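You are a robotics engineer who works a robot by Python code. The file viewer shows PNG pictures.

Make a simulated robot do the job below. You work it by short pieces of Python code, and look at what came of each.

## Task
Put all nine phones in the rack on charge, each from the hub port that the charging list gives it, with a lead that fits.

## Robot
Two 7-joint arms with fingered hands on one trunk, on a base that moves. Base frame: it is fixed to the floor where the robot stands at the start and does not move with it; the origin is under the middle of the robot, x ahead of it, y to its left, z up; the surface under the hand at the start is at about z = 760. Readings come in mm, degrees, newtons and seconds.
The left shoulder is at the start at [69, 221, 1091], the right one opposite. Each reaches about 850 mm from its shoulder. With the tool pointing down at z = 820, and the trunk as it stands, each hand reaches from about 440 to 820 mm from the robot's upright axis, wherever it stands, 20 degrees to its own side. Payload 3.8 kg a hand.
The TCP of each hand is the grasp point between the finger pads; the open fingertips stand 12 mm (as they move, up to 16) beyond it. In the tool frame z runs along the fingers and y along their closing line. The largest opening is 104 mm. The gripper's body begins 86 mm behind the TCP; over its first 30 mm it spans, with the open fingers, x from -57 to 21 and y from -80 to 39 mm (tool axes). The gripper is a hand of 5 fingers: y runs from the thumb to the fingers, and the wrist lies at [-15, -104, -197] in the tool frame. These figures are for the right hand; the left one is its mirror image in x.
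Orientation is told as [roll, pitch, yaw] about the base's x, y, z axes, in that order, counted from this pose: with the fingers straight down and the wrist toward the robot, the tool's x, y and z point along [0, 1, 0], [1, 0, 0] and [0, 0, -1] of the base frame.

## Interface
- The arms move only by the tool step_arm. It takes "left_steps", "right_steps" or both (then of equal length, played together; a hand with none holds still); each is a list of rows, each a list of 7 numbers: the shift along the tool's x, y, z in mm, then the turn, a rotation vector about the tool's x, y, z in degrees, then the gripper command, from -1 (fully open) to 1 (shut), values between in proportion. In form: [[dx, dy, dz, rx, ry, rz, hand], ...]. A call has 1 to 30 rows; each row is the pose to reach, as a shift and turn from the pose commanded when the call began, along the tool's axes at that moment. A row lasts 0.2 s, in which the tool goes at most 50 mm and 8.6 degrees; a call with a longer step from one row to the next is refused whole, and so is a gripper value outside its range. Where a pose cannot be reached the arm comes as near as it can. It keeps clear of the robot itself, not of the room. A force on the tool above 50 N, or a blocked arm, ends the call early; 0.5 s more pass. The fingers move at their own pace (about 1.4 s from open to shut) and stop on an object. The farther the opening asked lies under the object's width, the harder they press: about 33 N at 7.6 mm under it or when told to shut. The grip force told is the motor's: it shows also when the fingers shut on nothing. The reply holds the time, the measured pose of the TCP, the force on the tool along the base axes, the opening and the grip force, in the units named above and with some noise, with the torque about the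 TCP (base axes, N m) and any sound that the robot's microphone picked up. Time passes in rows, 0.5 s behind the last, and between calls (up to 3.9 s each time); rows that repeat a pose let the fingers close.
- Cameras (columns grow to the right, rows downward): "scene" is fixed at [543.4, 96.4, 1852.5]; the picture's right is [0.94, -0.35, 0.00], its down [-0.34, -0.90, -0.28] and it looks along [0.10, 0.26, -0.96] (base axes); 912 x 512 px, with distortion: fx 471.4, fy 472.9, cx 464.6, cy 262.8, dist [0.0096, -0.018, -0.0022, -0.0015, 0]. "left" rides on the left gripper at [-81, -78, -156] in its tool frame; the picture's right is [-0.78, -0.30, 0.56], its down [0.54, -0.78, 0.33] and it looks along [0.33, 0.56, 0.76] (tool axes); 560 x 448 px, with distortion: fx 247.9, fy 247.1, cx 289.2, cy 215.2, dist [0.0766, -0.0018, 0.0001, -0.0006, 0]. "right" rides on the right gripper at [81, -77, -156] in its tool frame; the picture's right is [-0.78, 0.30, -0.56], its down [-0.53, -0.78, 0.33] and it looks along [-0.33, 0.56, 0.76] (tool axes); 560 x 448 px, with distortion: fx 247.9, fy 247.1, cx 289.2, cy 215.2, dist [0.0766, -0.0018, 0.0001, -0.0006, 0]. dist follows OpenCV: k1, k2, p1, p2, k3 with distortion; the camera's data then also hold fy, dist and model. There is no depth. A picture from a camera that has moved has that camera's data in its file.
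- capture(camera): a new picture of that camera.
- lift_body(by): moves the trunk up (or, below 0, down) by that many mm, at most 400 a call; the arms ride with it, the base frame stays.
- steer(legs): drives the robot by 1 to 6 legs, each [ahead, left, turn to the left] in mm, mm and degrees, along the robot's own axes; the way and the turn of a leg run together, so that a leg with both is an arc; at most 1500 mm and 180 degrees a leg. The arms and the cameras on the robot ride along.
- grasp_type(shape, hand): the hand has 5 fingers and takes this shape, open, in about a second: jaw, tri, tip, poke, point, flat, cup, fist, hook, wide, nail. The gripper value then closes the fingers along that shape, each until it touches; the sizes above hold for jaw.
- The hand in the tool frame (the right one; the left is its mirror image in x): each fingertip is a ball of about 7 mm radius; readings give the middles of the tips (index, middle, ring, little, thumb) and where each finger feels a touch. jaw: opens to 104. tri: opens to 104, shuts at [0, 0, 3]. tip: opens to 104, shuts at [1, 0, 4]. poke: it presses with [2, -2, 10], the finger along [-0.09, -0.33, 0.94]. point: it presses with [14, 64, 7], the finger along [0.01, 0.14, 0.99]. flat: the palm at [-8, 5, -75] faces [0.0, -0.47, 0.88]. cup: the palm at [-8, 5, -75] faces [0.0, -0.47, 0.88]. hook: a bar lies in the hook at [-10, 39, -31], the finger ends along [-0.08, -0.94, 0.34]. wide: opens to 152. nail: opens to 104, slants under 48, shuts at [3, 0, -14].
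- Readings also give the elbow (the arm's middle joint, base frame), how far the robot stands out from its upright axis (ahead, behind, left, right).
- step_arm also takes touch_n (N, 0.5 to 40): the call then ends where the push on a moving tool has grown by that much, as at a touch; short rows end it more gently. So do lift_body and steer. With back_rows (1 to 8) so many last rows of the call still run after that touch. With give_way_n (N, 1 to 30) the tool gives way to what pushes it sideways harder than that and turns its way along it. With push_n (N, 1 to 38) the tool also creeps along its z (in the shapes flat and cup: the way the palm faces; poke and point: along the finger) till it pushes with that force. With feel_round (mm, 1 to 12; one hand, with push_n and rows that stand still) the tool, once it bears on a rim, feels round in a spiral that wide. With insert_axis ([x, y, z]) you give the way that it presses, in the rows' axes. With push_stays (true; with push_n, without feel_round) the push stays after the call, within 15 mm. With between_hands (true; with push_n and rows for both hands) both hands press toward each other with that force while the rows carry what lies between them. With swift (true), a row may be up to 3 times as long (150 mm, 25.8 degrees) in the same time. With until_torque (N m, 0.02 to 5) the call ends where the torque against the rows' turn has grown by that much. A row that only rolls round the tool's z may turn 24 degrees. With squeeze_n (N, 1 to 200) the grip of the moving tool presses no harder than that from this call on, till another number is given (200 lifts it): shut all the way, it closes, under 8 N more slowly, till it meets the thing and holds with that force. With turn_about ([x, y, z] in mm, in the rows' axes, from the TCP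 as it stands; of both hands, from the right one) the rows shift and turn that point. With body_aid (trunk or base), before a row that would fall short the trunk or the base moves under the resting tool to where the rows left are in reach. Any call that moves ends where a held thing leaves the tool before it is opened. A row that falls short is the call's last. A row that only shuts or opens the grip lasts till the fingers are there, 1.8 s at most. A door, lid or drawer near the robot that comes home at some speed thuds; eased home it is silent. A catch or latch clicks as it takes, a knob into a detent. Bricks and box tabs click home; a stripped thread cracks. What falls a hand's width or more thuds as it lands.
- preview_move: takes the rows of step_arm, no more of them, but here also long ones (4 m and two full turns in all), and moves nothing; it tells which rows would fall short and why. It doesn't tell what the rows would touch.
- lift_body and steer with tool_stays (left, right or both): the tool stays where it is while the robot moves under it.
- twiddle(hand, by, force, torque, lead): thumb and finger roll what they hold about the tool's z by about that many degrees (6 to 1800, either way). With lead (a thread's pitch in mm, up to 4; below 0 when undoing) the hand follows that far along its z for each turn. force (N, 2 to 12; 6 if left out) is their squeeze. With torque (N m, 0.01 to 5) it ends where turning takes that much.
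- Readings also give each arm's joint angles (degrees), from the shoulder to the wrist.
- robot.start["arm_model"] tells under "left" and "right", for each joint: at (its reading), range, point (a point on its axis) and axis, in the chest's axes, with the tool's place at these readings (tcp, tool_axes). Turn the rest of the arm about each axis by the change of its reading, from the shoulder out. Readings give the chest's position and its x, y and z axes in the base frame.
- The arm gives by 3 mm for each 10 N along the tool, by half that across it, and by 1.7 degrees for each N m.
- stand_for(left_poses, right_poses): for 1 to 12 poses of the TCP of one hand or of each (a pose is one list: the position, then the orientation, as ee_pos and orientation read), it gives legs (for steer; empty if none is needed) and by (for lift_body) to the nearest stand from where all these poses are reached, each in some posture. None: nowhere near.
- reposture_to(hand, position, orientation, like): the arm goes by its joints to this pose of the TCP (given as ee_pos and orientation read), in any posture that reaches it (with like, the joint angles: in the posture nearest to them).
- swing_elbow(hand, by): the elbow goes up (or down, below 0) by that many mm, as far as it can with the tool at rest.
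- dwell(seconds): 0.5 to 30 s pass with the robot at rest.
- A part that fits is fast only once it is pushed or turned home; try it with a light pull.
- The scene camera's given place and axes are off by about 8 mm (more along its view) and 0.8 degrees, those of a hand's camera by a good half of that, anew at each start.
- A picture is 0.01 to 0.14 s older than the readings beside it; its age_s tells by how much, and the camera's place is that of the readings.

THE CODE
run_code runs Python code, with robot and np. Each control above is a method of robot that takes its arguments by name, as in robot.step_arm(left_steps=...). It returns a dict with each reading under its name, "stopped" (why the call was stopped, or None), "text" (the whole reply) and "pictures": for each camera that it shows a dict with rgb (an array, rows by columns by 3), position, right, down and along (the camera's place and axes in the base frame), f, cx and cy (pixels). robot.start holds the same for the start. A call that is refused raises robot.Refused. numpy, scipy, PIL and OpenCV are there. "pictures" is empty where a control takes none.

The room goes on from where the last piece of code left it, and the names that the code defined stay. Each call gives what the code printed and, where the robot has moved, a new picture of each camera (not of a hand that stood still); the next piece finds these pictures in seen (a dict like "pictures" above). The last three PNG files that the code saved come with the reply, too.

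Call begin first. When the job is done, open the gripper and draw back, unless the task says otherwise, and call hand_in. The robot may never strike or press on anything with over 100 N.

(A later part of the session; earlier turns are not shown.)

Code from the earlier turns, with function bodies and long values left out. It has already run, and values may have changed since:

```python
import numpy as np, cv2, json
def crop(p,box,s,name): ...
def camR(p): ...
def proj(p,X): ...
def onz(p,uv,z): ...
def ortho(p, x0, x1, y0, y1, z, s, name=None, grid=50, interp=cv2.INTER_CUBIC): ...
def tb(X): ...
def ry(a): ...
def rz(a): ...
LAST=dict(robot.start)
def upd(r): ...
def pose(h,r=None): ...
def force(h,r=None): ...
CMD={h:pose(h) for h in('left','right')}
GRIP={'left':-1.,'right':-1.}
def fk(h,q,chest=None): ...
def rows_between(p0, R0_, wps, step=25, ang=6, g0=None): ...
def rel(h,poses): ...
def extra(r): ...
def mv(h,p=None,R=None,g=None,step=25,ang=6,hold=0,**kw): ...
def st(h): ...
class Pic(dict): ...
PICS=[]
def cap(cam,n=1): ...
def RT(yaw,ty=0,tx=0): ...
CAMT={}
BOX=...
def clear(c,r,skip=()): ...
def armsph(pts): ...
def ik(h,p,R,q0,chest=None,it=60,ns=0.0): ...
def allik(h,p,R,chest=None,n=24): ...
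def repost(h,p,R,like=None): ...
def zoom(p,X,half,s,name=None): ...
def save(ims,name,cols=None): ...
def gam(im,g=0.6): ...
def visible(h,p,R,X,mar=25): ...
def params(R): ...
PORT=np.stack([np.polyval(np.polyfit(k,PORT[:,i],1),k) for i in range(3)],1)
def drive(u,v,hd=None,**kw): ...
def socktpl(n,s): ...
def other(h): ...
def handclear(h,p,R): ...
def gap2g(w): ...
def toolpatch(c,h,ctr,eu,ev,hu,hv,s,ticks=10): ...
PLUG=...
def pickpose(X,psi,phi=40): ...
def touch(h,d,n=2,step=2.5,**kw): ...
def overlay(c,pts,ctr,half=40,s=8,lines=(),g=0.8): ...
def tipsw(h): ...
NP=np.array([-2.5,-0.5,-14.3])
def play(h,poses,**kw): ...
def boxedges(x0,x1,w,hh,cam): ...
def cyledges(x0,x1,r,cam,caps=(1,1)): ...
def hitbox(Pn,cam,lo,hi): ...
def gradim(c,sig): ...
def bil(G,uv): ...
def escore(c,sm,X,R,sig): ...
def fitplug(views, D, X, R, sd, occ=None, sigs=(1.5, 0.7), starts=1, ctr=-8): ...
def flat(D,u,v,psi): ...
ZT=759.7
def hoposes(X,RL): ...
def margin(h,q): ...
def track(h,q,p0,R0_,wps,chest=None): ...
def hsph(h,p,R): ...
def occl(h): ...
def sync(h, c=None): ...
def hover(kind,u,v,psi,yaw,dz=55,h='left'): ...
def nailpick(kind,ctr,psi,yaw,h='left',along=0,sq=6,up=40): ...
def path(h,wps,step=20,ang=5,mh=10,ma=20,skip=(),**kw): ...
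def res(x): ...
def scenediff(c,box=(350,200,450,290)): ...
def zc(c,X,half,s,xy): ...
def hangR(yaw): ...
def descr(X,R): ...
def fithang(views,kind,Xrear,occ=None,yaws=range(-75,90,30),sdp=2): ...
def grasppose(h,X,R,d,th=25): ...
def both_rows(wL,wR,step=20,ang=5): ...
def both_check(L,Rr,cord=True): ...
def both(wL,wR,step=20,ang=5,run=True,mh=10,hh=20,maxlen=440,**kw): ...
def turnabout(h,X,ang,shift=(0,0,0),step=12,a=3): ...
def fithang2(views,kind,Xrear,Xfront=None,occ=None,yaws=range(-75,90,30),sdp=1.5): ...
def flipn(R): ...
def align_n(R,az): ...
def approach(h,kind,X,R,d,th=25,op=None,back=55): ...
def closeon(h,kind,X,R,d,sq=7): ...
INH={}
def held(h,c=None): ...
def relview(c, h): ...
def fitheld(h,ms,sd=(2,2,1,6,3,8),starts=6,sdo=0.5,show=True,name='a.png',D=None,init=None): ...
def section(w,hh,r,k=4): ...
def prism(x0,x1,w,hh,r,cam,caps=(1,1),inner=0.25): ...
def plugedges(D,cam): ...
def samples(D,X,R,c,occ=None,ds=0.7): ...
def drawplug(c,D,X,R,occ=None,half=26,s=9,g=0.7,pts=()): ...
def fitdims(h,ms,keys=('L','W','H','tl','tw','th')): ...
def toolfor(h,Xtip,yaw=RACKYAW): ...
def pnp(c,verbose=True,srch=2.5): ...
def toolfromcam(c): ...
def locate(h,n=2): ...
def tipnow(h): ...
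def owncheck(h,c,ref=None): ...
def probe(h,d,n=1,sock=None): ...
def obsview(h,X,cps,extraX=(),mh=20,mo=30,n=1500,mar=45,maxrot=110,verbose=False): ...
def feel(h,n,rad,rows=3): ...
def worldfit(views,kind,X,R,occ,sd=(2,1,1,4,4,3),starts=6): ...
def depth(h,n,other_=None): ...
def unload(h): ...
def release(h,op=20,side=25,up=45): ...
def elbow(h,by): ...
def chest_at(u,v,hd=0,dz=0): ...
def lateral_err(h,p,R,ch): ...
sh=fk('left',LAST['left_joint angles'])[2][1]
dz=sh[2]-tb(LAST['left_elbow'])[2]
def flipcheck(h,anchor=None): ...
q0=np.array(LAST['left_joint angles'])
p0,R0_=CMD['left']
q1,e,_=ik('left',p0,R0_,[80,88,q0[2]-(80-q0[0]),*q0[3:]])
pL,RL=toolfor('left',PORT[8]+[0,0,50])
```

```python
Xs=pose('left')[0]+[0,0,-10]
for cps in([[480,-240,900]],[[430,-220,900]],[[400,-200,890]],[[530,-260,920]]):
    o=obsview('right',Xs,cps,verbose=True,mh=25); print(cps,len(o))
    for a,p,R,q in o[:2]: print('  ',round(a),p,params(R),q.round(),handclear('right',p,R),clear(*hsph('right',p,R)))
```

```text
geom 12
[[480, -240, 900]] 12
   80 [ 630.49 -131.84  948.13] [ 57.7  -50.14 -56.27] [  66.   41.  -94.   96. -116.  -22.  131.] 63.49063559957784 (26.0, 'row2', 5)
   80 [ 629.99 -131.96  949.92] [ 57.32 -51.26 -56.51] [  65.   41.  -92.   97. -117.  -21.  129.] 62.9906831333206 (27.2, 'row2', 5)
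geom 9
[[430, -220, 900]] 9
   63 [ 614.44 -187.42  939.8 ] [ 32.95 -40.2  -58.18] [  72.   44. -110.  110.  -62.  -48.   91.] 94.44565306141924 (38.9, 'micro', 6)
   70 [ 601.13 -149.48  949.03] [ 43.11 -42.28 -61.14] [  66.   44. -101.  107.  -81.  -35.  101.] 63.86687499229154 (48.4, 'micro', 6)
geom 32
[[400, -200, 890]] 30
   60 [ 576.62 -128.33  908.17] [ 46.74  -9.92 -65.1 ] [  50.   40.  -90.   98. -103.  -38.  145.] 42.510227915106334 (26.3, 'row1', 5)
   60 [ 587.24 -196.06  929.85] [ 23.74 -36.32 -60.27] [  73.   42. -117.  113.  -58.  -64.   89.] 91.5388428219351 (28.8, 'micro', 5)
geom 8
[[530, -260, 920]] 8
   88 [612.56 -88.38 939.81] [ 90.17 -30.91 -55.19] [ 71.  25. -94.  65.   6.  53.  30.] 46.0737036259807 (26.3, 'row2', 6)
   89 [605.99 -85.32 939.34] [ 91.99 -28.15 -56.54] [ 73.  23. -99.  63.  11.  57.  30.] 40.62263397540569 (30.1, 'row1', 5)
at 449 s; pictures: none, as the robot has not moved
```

```python
Rv=RT(23.7,-36.3,-60.3); pv=np.array([585,-205,940.])
r=path('right',[([560,-280,985],RT(25,-20,-40)),(pv,Rv)],step=20); st('right')
pL,RL=CMD['left']; mv('left',pL+[0,0,12]); pL,RL=CMD['left']
m1=relview(cap('right',2),'left'); m0=relview(cap('left',2),'left')
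r=path('left',[(pL,rz(-35)@RL)],step=14,ang=4); upd(robot.dwell(seconds=0.5))
m2=relview(cap('right',2),'left'); st('left')
fitheld('left',[m0,m1,m2],sd=(2,2,1,6,3,8),starts=6)
```

```text
right p [ 585.3  -204.57  941.5 ] F [ 0.63 -0.01 -0.3 ] gap 19.9 gf 0.0 tips [-0.3, 17.0, 4.1] [0.0, -18.1, 3.3] q [76, 43, -119, 116, -57, -65, 89] elb [ 331. -580. 1128.]
left p [508.52 -94.77 885.1 ] F [0.03 0.09 0.2 ] gap 1.0 gf 8.8 tips [-3.1, 7.2, 5.2] [0.6, -9.8, 2.5] q [27, 50, -38, 115, 68, -56, 14] elb [ 224.  253. 1033.]
fits [(-1071, [7.5, -0.7, 25.8]), (-1010, [8.1, -0.8, 25.6]), (-970, [9.0, -0.7, 25.7])] delta [-0.8  -1.18 -0.87 12.62 -0.54 -3.  ] offs [-0.23  0.19  0.09 -0.21  0.2   0.08]
tip [ 7.48 -0.68 25.76] axis [ 0.36 -0.    0.93] n [-0.19  0.98  0.08] pinch [-15.18  -0.4   -0.64]
at 455 s; pictures: scene, right, left, a.png
```

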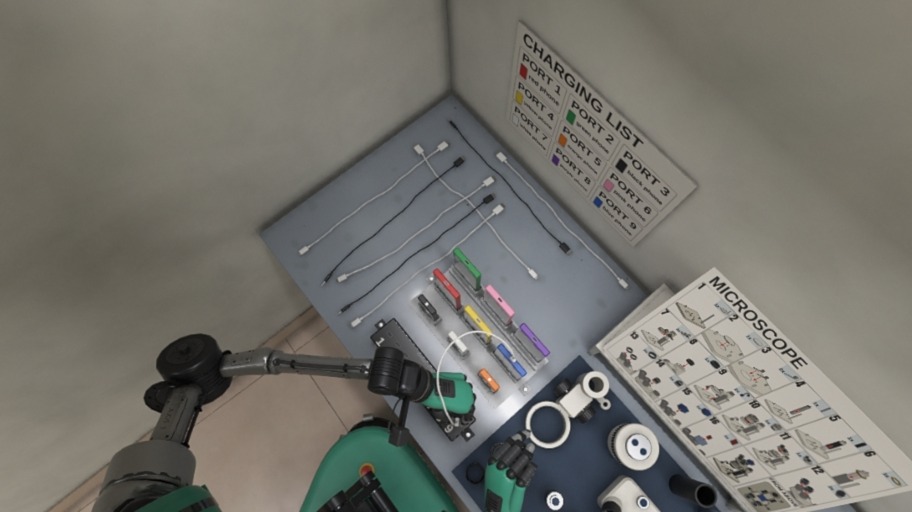

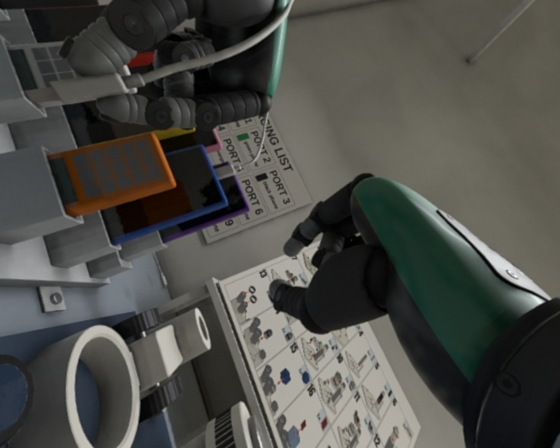

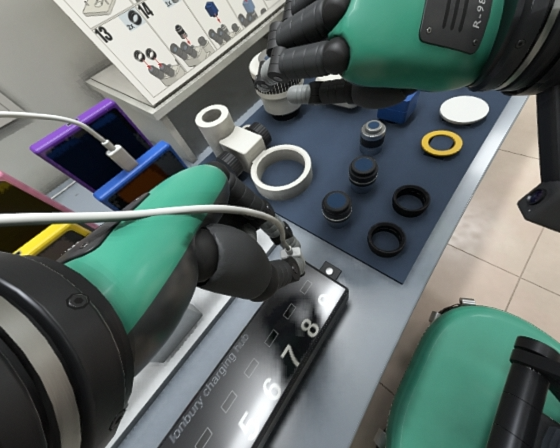

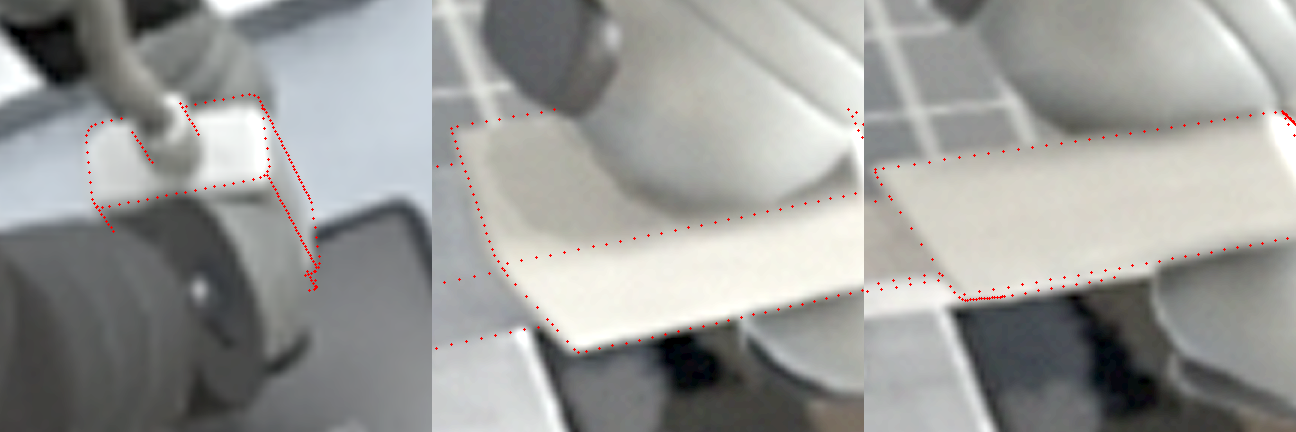

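```python
def drawplug(c,D,X,R,occ=None,half=None,s=None,g=0.7,pts=(),size=420,mm=24):
    ctr=X+R@[-8,0,0]
    u0=proj(c,ctr); half=max(np.linalg.norm(proj(c,ctr+np.asarray(e)*mm)-u0) for e in(c['right'],c['down'])); half=float(np.nan_to_num(half,nan=30)); s=size/2/half
    im=zoom(c,ctr,half,s); lo,hi=np.percentile(im,[0.5,99.5]); im=gam(np.clip((im-lo*0.7)/max(hi-lo*0.7,1)*255,0,255),g).copy(); o=u0-half
    Pn,Tn,W=samples(D,X,R,c,occ,0.8)
    for uv in np.nan_to_num((proj(c,Pn@R.T+X)-o)*s): cv2.circle(im,(int(round(uv[0])),int(round(uv[1]))),1,(255,0,0),-1)
    for Y in pts: uv=np.nan_to_num((proj(c,Y)-o)*s); cv2.circle(im,(int(round(uv[0])),int(round(uv[1]))),2,(0,255,0),-1)
    return im
def portpts(k): return [PORT[k]+rz(0.33)@[a,b,0] for a in(-3.4,3.4) for b in(-7.2,7.2)]
pL,RL=toolfor('left',PORT[8]+[0,0,12]); print(params(RL))
r=path('left',[(pL+[0,0,40],RL),(pL,RL)],step=12,ang=4)
Rv=RT(23.7,-25,-45); pv=np.array([375,-215,900.])-Rv@CAMT['right'][0]; print(pv,visible('right',pv,Rv,PORT[8]),clear(*hsph('right',pv,Rv)))
r=path('right',[(pv,Rv)],step=15)
c=locate('left'); cr=pnp(cap('right',2)); print('tip-port',tipnow('left')-PORT[8])
def jointfit(h,c,cr,sd=(1,1,1,4,3,3),pts=()):
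    p,R=CMD[h]; oc=occl(h); ms=[]
    for v in(c,cr):
        q=Pic(v); q['position']=R.T@(v['position']-p); q['right'],q['down'],q['along']=camR(v)@R; q['occ']=((oc[0]-p)@R,oc[1]); q['tips']=np.array(LAST[h+'_fingertips'])[[0,4]]; ms.append(q)
    X,Rin=fitheld(h,ms,sd=sd,starts=3,sdo=0.25,show=False)
    save([drawplug(v,PLUG[INH[h][2]],p+R@X,R@Rin,oc,pts=pts,mm=28) for v in(c,cr)],'a.png')
jointfit('left',c,cr,pts=portpts(8)); print('tip-port',tipnow('left')-PORT[8])
```

```text
[ 12.4  -21.09  -0.23]
[ 564.4  -238.12  884.03] None (12.4, 'micro', 0)
pnp ['white', 'orange', 6, 7, 8, 9] [-0.41  0.63 -0.37  0.02  0.04  0.03] rms 0.18
pnp: too few []
tip-port [-1.17 -0.23 12.99]
fits [(-602, [8.6, 0.0, 27.4]), (-574, [8.6, 0.1, 27.4]), (-572, [8.6, 0.0, 27.4])] delta [ 1.93  0.17  0.48  1.12 -0.28  1.02] offs [-0.03  0.    0.22]
tip [ 8.58  0.02 27.4 ] axis [0.38 0.01 0.93] n [-0.21  0.97  0.08] pinch [-17.13  -0.54  -1.1 ]
tip-port [-0.57  0.34 11.06]
at 460 s; pictures: scene, right, left, a.png
```

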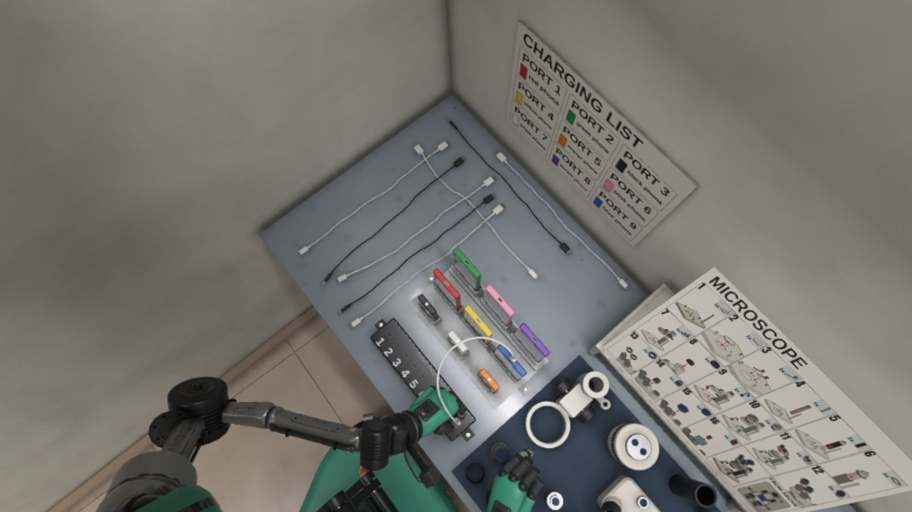

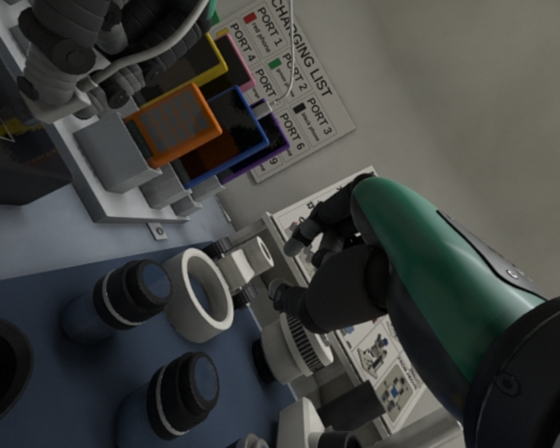

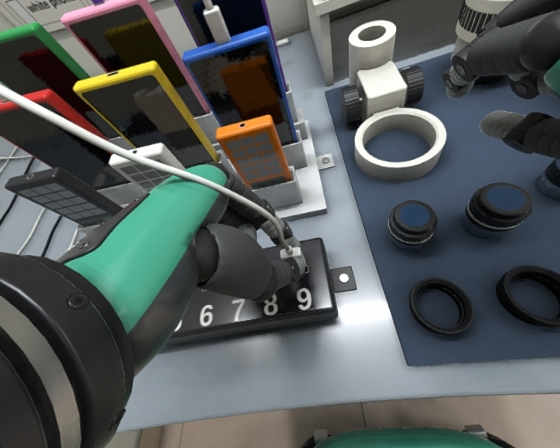

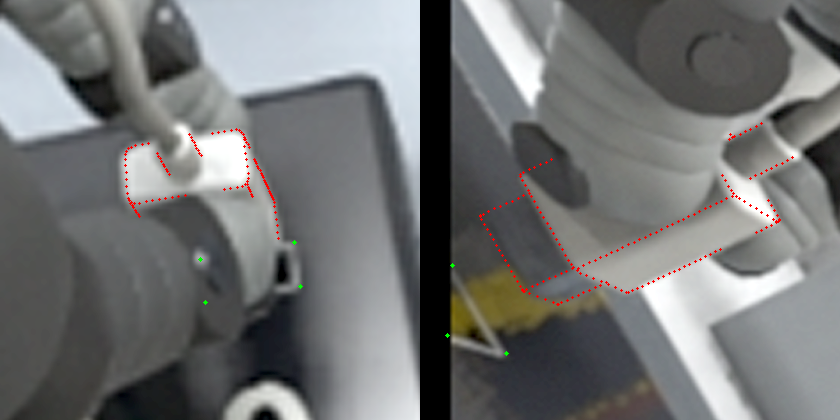

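```python
pL,RL=toolfor('left',PORT[8]+[0,0,3]); mv('left',pL,RL,step=4,hold=1); c=locate('left'); print('tip-port',tipnow('left')-PORT[8])
e=tipnow('left')-PORT[8]
r=touch('left',[-e[0],-e[1],-2],3,0.7)
if not r['stopped']: r=touch('left',[0,0,-11],3,0.7)
st('left'); c=locate('left'); cr=cap('right',2); print('tip-port',tipnow('left')-PORT[8],extra(r).split('|')[1:])
p,R=CMD['left']; save([drawplug(v,PLUG['A'],p+R@INH['left'][0],R@INH['left'][1],occl('left'),pts=portpts(8),mm=28) for v in(c,cr)],'a.png')
```

```text
pnp ['white', 'orange', 6, 9] [ 0.02  0.46 -0.11  0.02  0.02  0.01] rms 0.02
tip-port [-0.18  0.44  1.6 ]
left p [506.92 -95.36 822.4 ] F [0.03 0.09 0.5 ] gap 1.1 gf 9.1 tips [-3.1, 7.2, 5.2] [0.6, -9.8, 2.5] q [9, 38, -40, 124, 5, -67, 75] elb [166. 207. 972.]
pnp ['orange', 6, 9] [-0.16  0.15 -0.19  0.04  0.02 -0.03] rms 0.05
tip-port [-0.01 -0.45 -2.47] [" stopped in row 8 (left hand): the force on the tool changed by as much as was asked; the commanded pose now lies on the row's line, as far along as the tool got"]
at 464 s; pictures: scene, left, a.png
```

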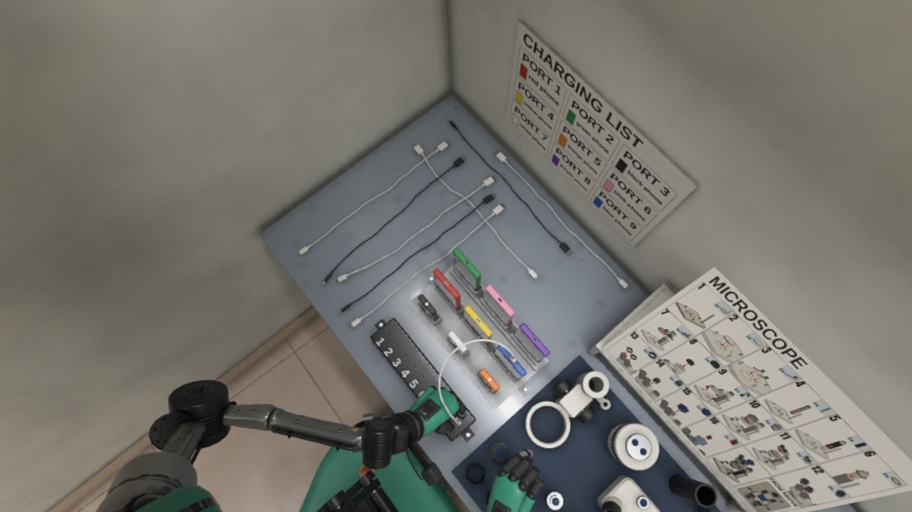

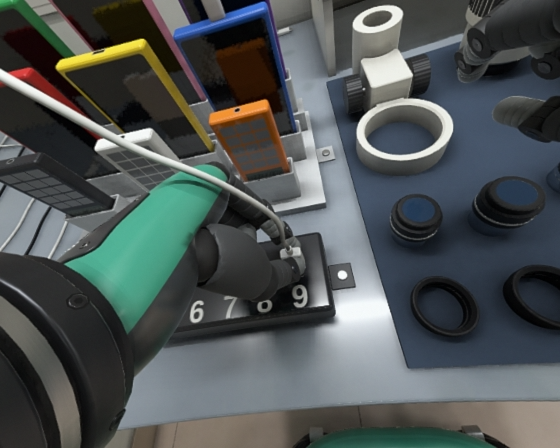

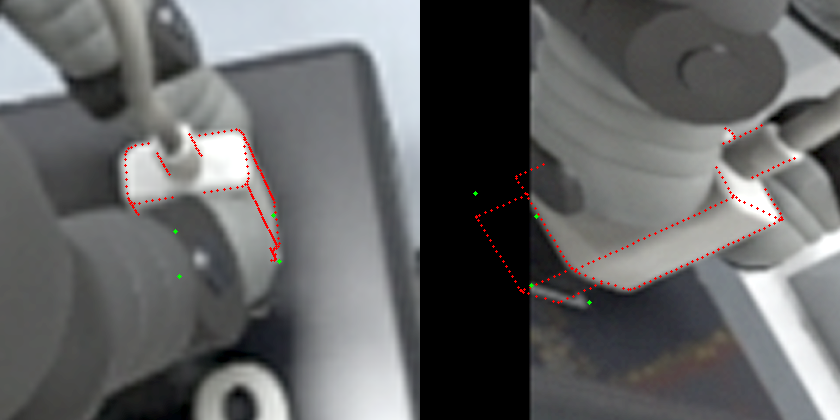

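```python
def heard(r): return [l for l in r['text'].split('\n') if l.startswith('heard')]
def press(h,fmax=18,step=1.3,nmax=22,sq=15,lat=0.0):
    if sq: mv(h,g=1,hold=1,squeeze_n=sq)
    log=[];snap=False;after=0
    for i in range(nmax):
        p0,R=CMD[h]; p1=p0+np.array([0,lat,-step]); r=upd(robot.step_arm(**{h+'_steps':rel(h,[(p1,R,1.)]*2)})); CMD[h]=(p1,R)
        F=force(h); log.append((round(float(pose(h)[0][2]),1),round(float(F[2]),1))+tuple(heard(r)))
        if heard(r): snap=True
        if r['stopped'] or F[2]>fmax: break
        if snap and F[2]>8: break
    print(log,'F',F,'tips',LAST[h+'_fingertips'][0],LAST[h+'_fingertips'][4],r['stopped']); return snap
ok=press('left')
c=locate('left'); cr=cap('right',2); print('tip-port',tipnow('left')-PORT[8])
p,R=CMD['left']; save([drawplug(v,PLUG['A'],p+R@INH['left'][0],R@INH['left'][1],occl('left'),pts=portpts(8),mm=28) for v in(c,cr)],'a.png')
```

```text
[(822.5, 3.7), (822.3, 4.6), (822.0, 6.7), (822.9, 8.0), (818.8, 7.5), (819.1, 9.1), (819.3, 10.5), (816.2, 8.6, 'heard: snap')] F [-0.5 -1.1  8.6] tips [-1.5, 7.5, 4.0] [0.9, -8.6, 2.6] None
pnp ['orange', 6, 9] [-0.19  0.42  0.15  0.01  0.02 -0.  ] rms 0.0
tip-port [ 0.48 -0.65 -8.46]
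at 469 s; pictures: scene, left, a.png
```

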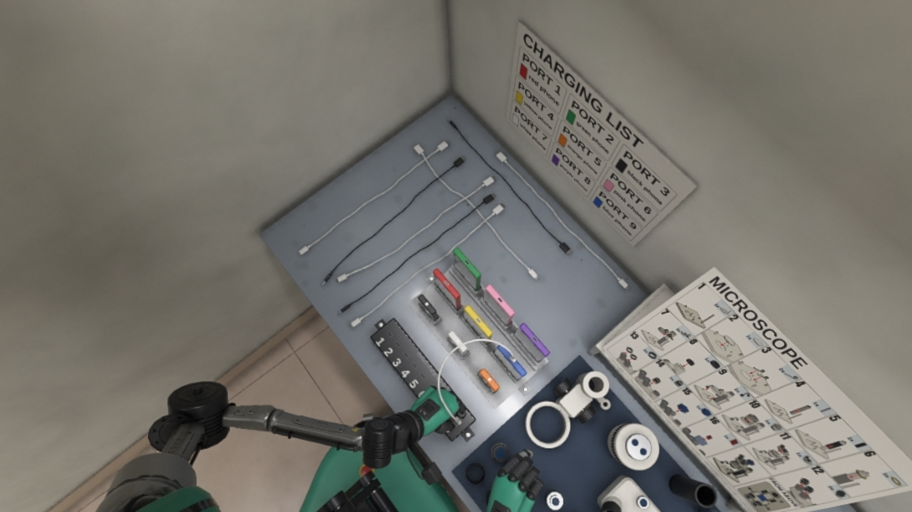

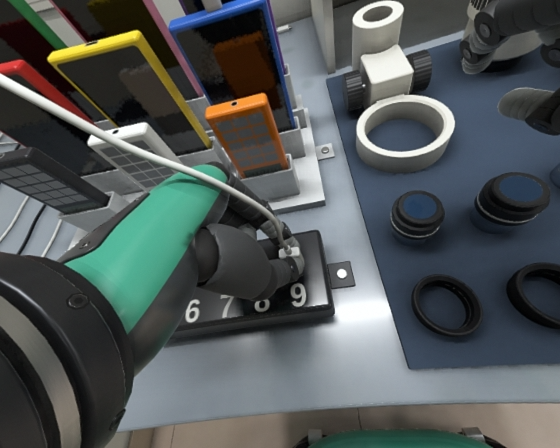

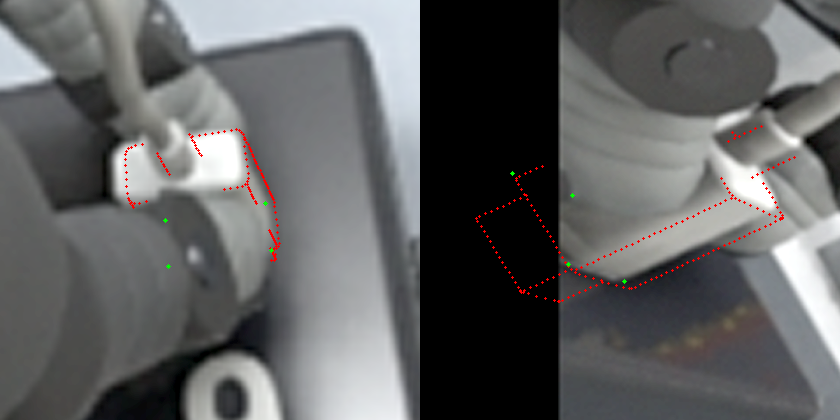

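```python
def unload(h):
    for i in range(3):
        F=force(h)[2]
        if F<1.5: break
        p,R=CMD[h]; upd(robot.step_arm(**{h+'_steps':rel(h,[(p+[0,0,F/1.5],R,GRIP[h])]*2)}))
    CMD[h]=pose(h); print('F',force(h))
unload('left'); mv('left',g=gap2g(20),hold=2)
p,R=CMD['left']; r=play('left',rows_between(p,R,[(p+[0,6,6],R,GRIP['left']),(p+[0,24,22],R,GRIP['left']),(p+[-70,40,45],R,GRIP['left'])],7,5),touch_n=4); print(r['stopped']); st('left')
r=path('right',[([540,-290,990],RT(25,-20,-20))],step=20)
upd(robot.dwell(seconds=2))
```

```text
F [ 0.48 -1.02  0.2 ]
None
left p [435.26 -54.62 862.6 ] F [-0.42 -0.28 -0.1 ] gap 21.1 gf 0.1 tips [-0.5, 16.2, 3.9] [0.8, -18.9, 3.6] q [-5, 53, -32, 142, 6, -68, 81] elb [ 119.  270. 1019.]
at 480 s; pictures: scene, right, left
```

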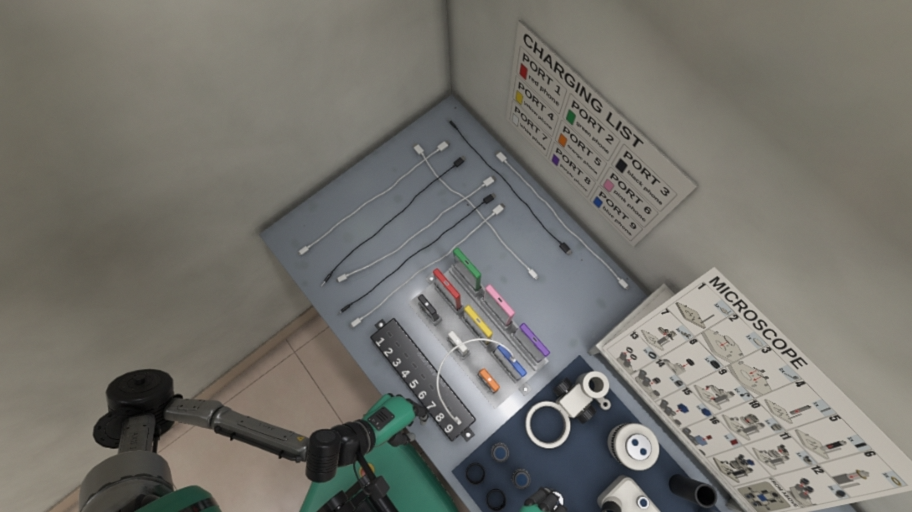

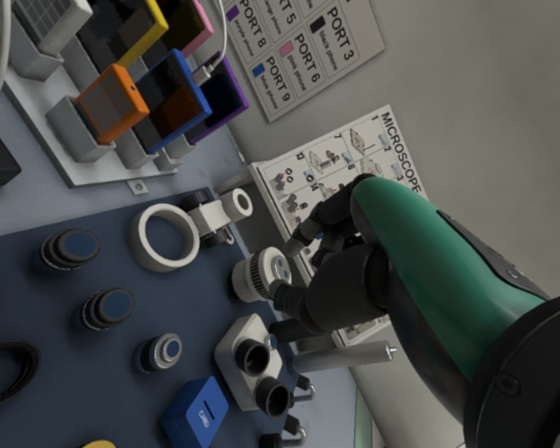

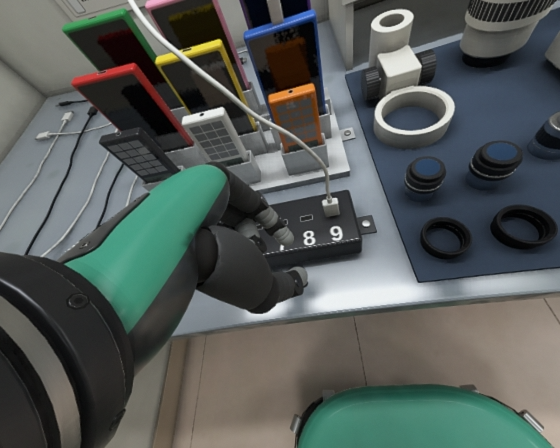

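```python
cS=cap('scene'); cLf=cap('left')
r=path('left',[([470,110,890],RT(0,-20)),([520,260,960],RT(-10,-10)),([600,260,1050],RT(-20,0))],step=20); st('left')
r=path('right',[([520,-330,1130],RT(15,-10,0))],step=20); st('right')
c=cap('left',2); cr=cap('right',2)
v53=PICS[53]; v55=PICS[55]
ortho(v53,960,1070,430,600,ZT,6,'a.png',grid=10)
crop(gam(v53['rgb']),(270,300,400,448),5,'b.png')
```

```text
left p [ 600.29  259.75 1048.5 ] F [-0.3  -0.53  0.2 ] gap 21.1 gf 0.1 tips [-0.5, 16.2, 3.9] [0.8, -18.9, 3.6] q [-16, 139, -15, 94, 0, 30, 122] elb [ 226.  244. 1404.]
right p [ 521.63 -328.99 1127.7 ] F [-0.31  0.32  0.4 ] gap 19.9 gf 0.0 tips [-0.3, 17.0, 4.1] [0.0, -18.1, 3.3] q [117, 59, -92, 129, 75, -82, 52] elb [ 281. -632. 1280.]
at 488 s; pictures: scene, right, left, a.png, b.png
```

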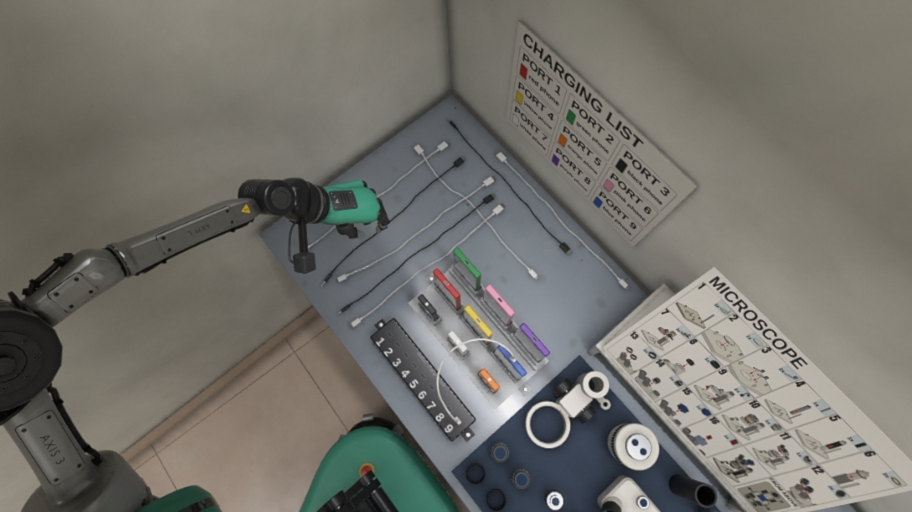

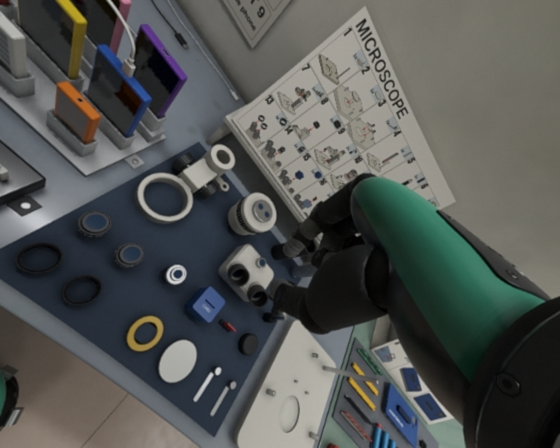

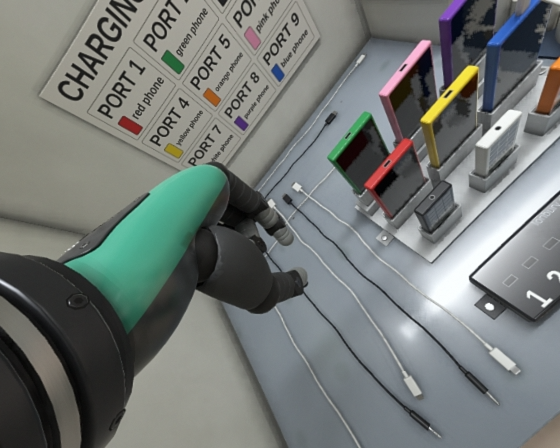

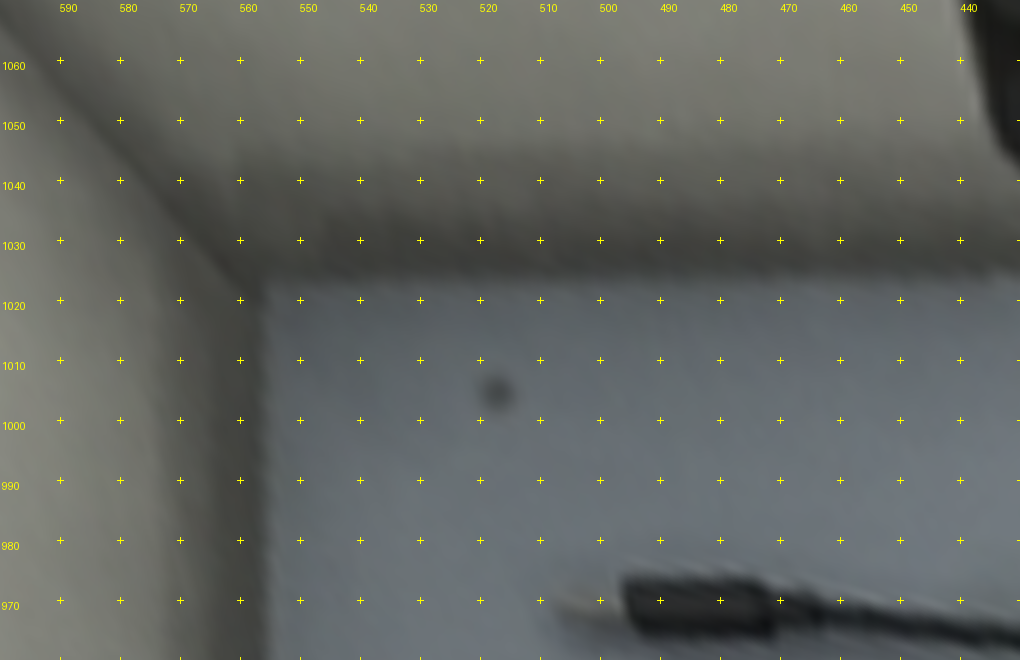

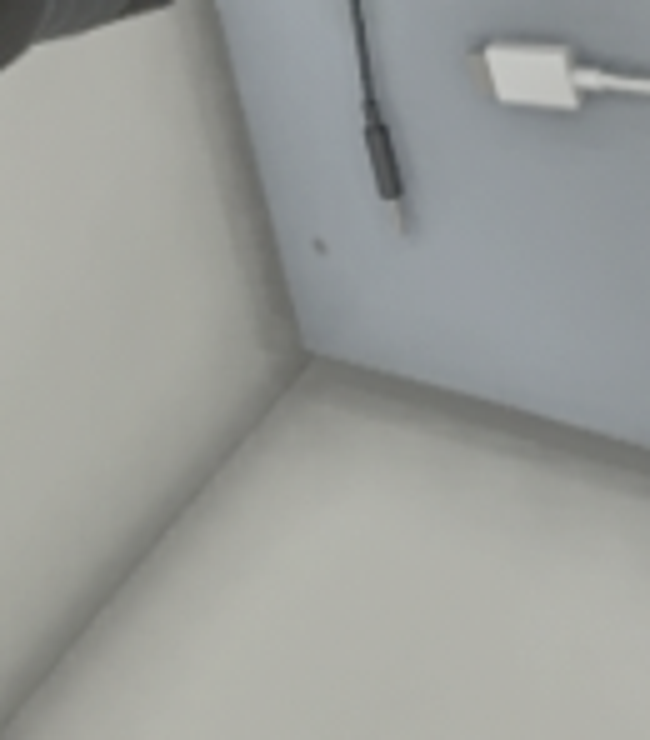

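```python
BOX['lwall']=([-2000,558,0],[2000,900,3000]); BOX['bwall']=([1024,-2000,0],[1400,900,3000]); BOX['table']=([412,-1500,680],[1024,556,759.7])
def bestq(h,p,R,ref,n=30):
    o=[a for a in allik(h,p,R,n=n) if a[1][1]<80 and a[1][5]<0]
    o.sort(key=lambda a:np.abs(a[1]-np.array(ref)).max()-0.5*a[0]); return o[0][1] if o else None
p=np.array([620,180,1080.]);R=RT(-15,0)
q=bestq('left',p,R,[50,50,-30,100,80,-70,20]); print(q)
try: r=repost('left',p,R,q)
except robot.Refused as ex: print(ex)
```

```text
[ 53.67  69.45 -30.4  100.86  75.24 -75.71   7.36]
 None
left p [ 619.62  179.64 1081.  ] F [-0.01 -0.32  0.1 ] gap 21.1 gf 0.0 tips [-0.5, 16.2, 3.9] [1.0, -17.9, 3.1] q [53, 69, -29, 101, 75, -76, 7] elb [ 233.  310. 1154.]
at 492 s; pictures: scene, left
```

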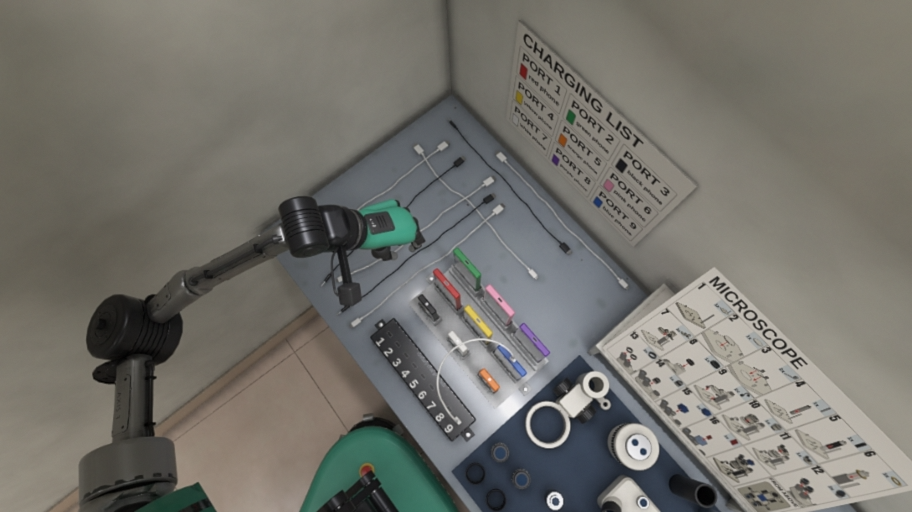

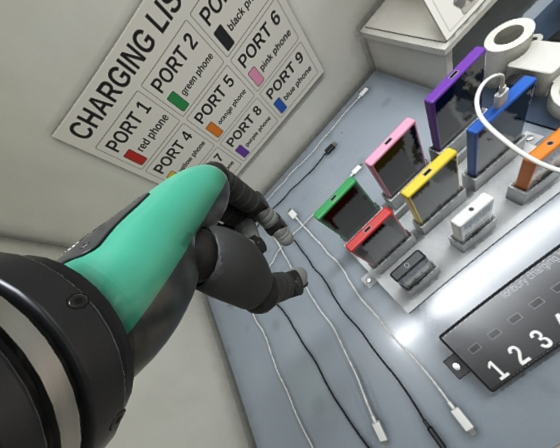

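```python
def chest_model(u,v,hd,z):
    pit=np.interp(z,[925,1099,1208,1380],[23.2,11.9,4.84,0]); x=np.interp(z,[925,1099,1208,1380],[90,29.5,-10,-35]); Rz=rz(hd)
    return np.array([u,v,z])+Rz@[x,0,0],Rz@ry(pit)
def standtest(h,p,R,stands,q0=(70,50,-60,60,70,-60,20)):
    for s_ in stands:
        ch=chest_model(*s_); o=[a for a in allik(h,p,R,ch,n=16) if a[0]>4 and a[1][5]<0]
        o.sort(key=lambda a:-clear(*armsph(a[2]))[0])
        print(s_,len(o),[(a[1].round().astype(int).tolist(),clear(*armsph(a[2])),a[2][3].round().tolist()) for a in o[:1]])
R=RT(0); p=np.array([956,42,768.])-R@NP
standtest('left',p,R,[(175,-40,-10,1000),(175,-40,-10,1099),(175,-40,-20,1050),(175,20,-20,1050),(190,-40,0,1050),(175,-100,-20,1099),(175,-100,-10,1050)])
```

```text
(175, -40, -10, 1000) 7 [([111, 35, -101, 67, 67, -56, 53], (-15.1, 'row3', 9), [591.0, 256.0, 993.0])]
(175, -40, -10, 1099) 8 [([70, -15, 36, 44, -36, -56, -3], (-40.4, 'row3', 9), [523.0, 65.0, 959.0])]
(175, -40, -20, 1050) 7 [([109, 48, -112, 73, 66, -49, 60], (6.5, 'row3', 9), [601.0, 252.0, 1044.0])]
(175, 20, -20, 1050) 10 [([109, 39, -113, 68, 66, -50, 64], (11.5, 'row3', 9), [615.0, 268.0, 1045.0])]
(190, -40, 0, 1050) 4 [([113, 5, -135, 45, 102, -37, 46], (13.1, 'row3', 9), [568.0, 185.0, 1060.0])]
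(175, -100, -20, 1099) 7 [([87, 51, -91, 65, 59, -46, 48], (-4.1, 'row3', 9), [574.0, 212.0, 1039.0])]
(175, -100, -10, 1050) 8 [([120, -16, 140, 61, -106, -27, -36], (27.5, 'row3', 9), [563.0, -9.0, 1094.0])]
at 492 s; pictures: none, as the robot has not moved
```

```python
cS=cap('scene'); cL=cap('left')
def curve3d(cs,pts,c2,poly,zr=(800,1120)):
    poly=np.array(poly,float); dense=np.vstack([np.linspace(poly[i],poly[i+1],30) for i in range(len(poly)-1)]); out=[]
    for uv in pts:
        zs=np.arange(*zr,2.); X=np.array([onz(cs,uv,z) for z in zs]); d=np.nan_to_num(np.linalg.norm(proj(c2,X)[:,None]-dense[None],axis=2),nan=999).min(1); i=d.argmin(); out.append(np.r_[X[i],d[i]])
    return np.array(out)
sp=[(455,415),(445,403),(439,388),(439,370),(446,355),(460,345),(478,339),(495,342),(508,352)]
print(curve3d(cS,sp,cLf,[(330,195),(322,165),(298,140),(265,122),(220,88),(175,50),(135,10)]).round())
print(curve3d(cS,sp,cL,[(502,88),(498,74),(485,80),(478,105),(485,130),(510,150),(558,170)]).round())
```

```text
[[511. -85. 892.   0.]
 [512. -57. 932.   1.]
 [521. -30. 966.   1.]
 [541.  -7. 990.   1.]
 [568.   6. 984.   1.]
 [602.   7. 942.   0.]
 [642.  -1. 882.   0.]
 [673. -24. 812.   0.]
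 [682. -59. 800.  14.]]
[[ 508.  -86.  800.  109.]
 [ 508.  -53.  800.   97.]
 [ 519.  -24.  866.   81.]
 [ 541.   -5.  958.   42.]
 [ 567.    4. 1000.    0.]
 [ 598.    1. 1000.    1.]
 [ 625.  -15. 1048.    0.]
 [ 648.  -36. 1012.    1.]
 [ 668.  -61.  910.    0.]]
at 492 s; pictures: none, as the robot has not moved
```

```python
mv('left',g=gap2g(4))
R=RT(0,-10)
r=path('left',[([565,110,1020],R),([565,70,945],R)],step=20)
r=path('left',[([560,-60,945],R)],step=10,touch_n=2.5); print(r['stopped']); st('left'); i0=cap('left')['rgb']
r=path('left',[([555,-140,935],R)],step=8,touch_n=2.5); print(r['stopped']); st('left')
save([i0],'a.png')
```

```text
None
left p [557.36 -58.62 945.8 ] F [ 0.91 -0.12  0.5 ] gap 5.7 gf 0.1 tips [-0.4, 8.8, 4.0] [0.3, -9.8, 2.3] q [41, 48, -46, 124, 35, -79, 61] elb [ 267.  249. 1058.]
None
left p [ 555.27 -139.23  935.9 ] F [ 0.13  0.06 -0.6 ] gap 5.7 gf 0.1 tips [-0.4, 8.8, 4.0] [0.3, -9.8, 2.3] q [44, 34, -54, 120, 25, -86, 65] elb [ 304.  189. 1026.]
at 505 s; pictures: scene, left, a.png
```

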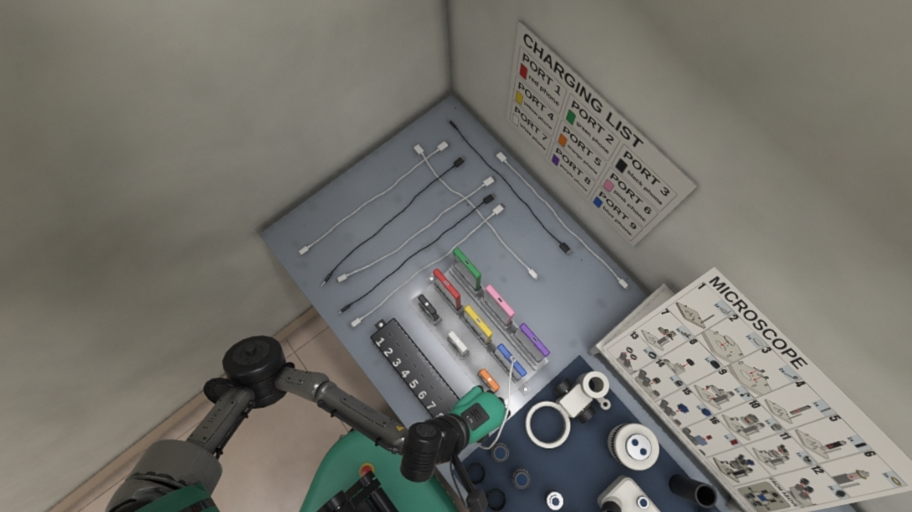

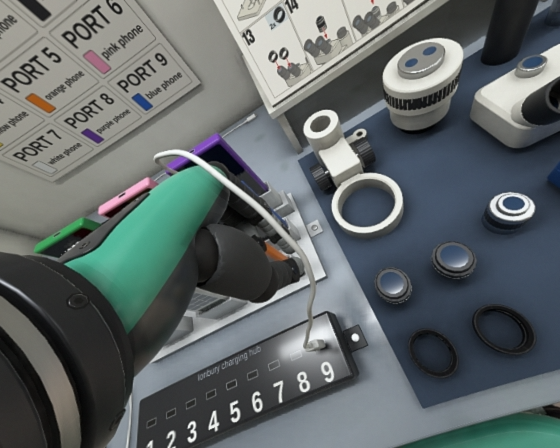

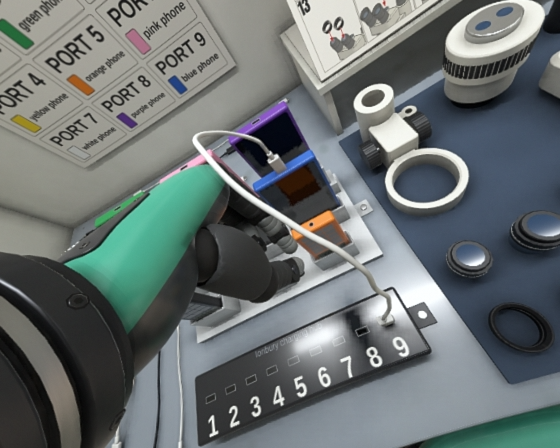

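```python
r=path('left',[([555,-185,925],R)],step=8,touch_n=2.5); print(r['stopped']); upd(robot.dwell(seconds=2))
r=path('left',[([560,-60,945],R),([565,70,950],R),([565,200,1000],R)],step=16); st('left'); upd(robot.dwell(seconds=3))
```

```text
None
left p [564.81 199.8  999.4 ] F [-0.84  0.62 -0.1 ] gap 5.7 gf 0.0 tips [-0.4, 8.8, 4.0] [0.3, -9.8, 2.3] q [29, 95, -31, 113, 85, -45, 28] elb [ 148.  338. 1236.]
at 518 s; pictures: scene, left
```

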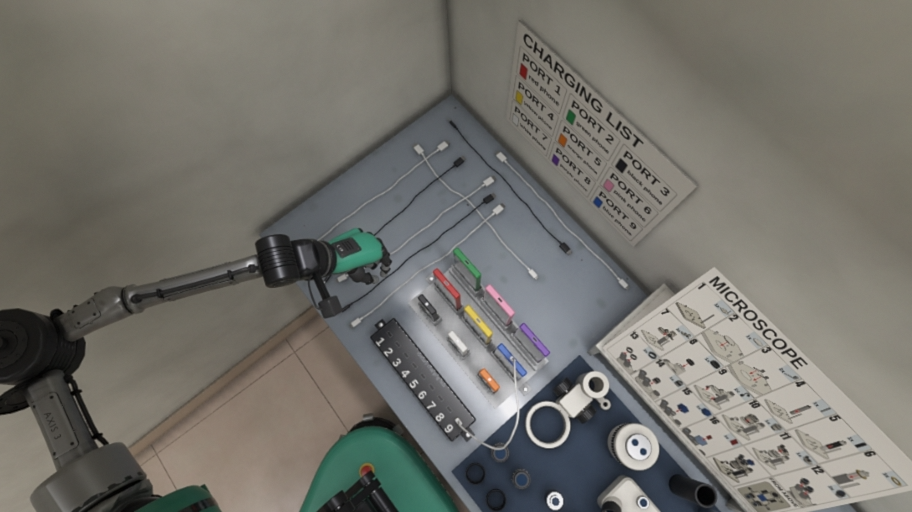

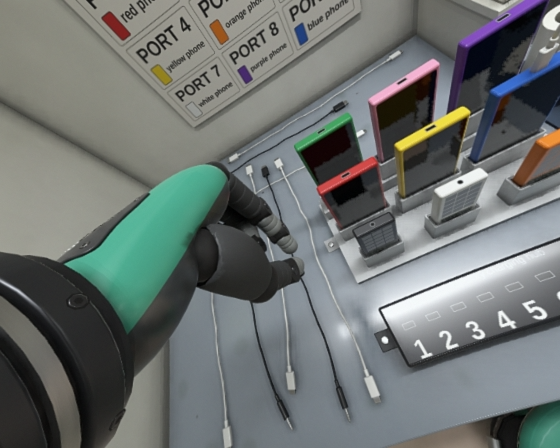

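```python
r=path('left',[([600,200,960],RT(-40,0))],step=20); st('left')
drive(90,-30,0,tool_stays='both'); st('left'); st('right')
upd(robot.grasp_type(shape='nail',hand='left'))
PK=hover('J',460.5,264.5,181,-89)
```

```text
left p [599.55 198.62 960.  ] F [-0.1  -0.28  1.  ] gap 5.7 gf 0.1 tips [-0.4, 8.8, 4.0] [0.3, -9.8, 2.3] q [36, 72, -29, 93, 93, -62, -31] elb [ 202.  319. 1139.]
base (array([ 91.18, -31.9 ]), -0.5) None 
left p [599.86 198.61 959.7 ] F [-0.46  0.48  0.6 ] gap 5.7 gf 0.0 tips [-0.4, 8.8, 4.0] [0.3, -9.8, 2.3] q [44, 60, -38, 107, 73, -64, -6] elb [ 247.  436. 1105.]
right p [ 519.99 -330.   1128.4 ] F [ 0.75 -0.59 -0.4 ] gap 19.9 gf 0.1 tips [-0.3, 17.0, 4.1] [0.0, -18.1, 3.3] q [115, 84, -90, 128, 79, -77, 26] elb [ 171. -540. 1232.]
plug centre [460.61 266.26 763.55] psi -169.9 score 1.02
left p [462.31 266.24 799.3 ] F [-0.99  1.1  -0.4 ] gap 18.6 gf 0.1 tips [-2.9, 15.6, -13.3] [-2.5, -16.5, -15.2] q [19, 70, -37, 99, 105, -63, -83] elb [ 179.  460. 1106.]
at 529 s; pictures: scene, left, a.png
```

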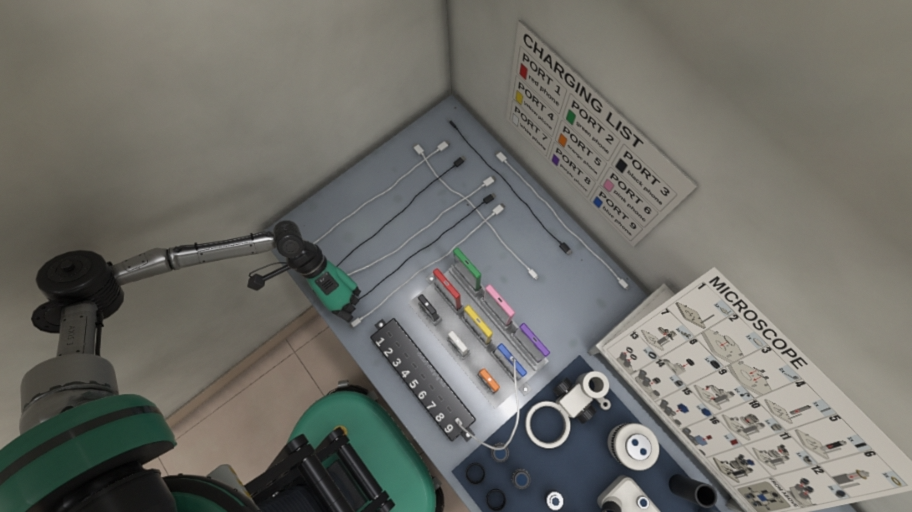

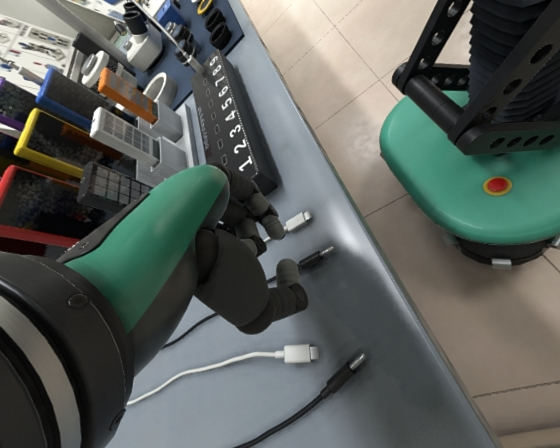

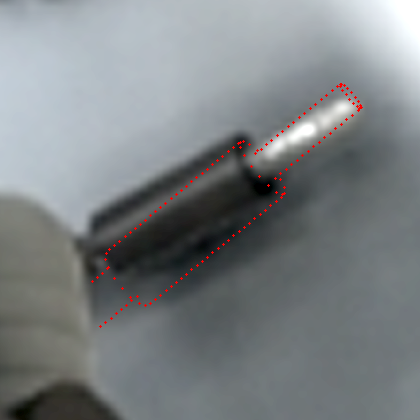

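```python
mv('left',g=gap2g(15.5))
r=nailpick('J',[460.5,264.6,763],181,-89)
```

```text
touch z 753.2 gap 4.4
left p [462.94 263.25 790.5 ] F [ 0.83  0.23 -0.9 ] gap 3.1 gf 5.9 tips [-4.6, 7.7, -13.4] [-3.3, -11.2, -16.0] q [18, 68, -37, 98, 104, -63, -83] elb [ 181.  457. 1096.]
at 538 s; pictures: scene, left, a.png
```

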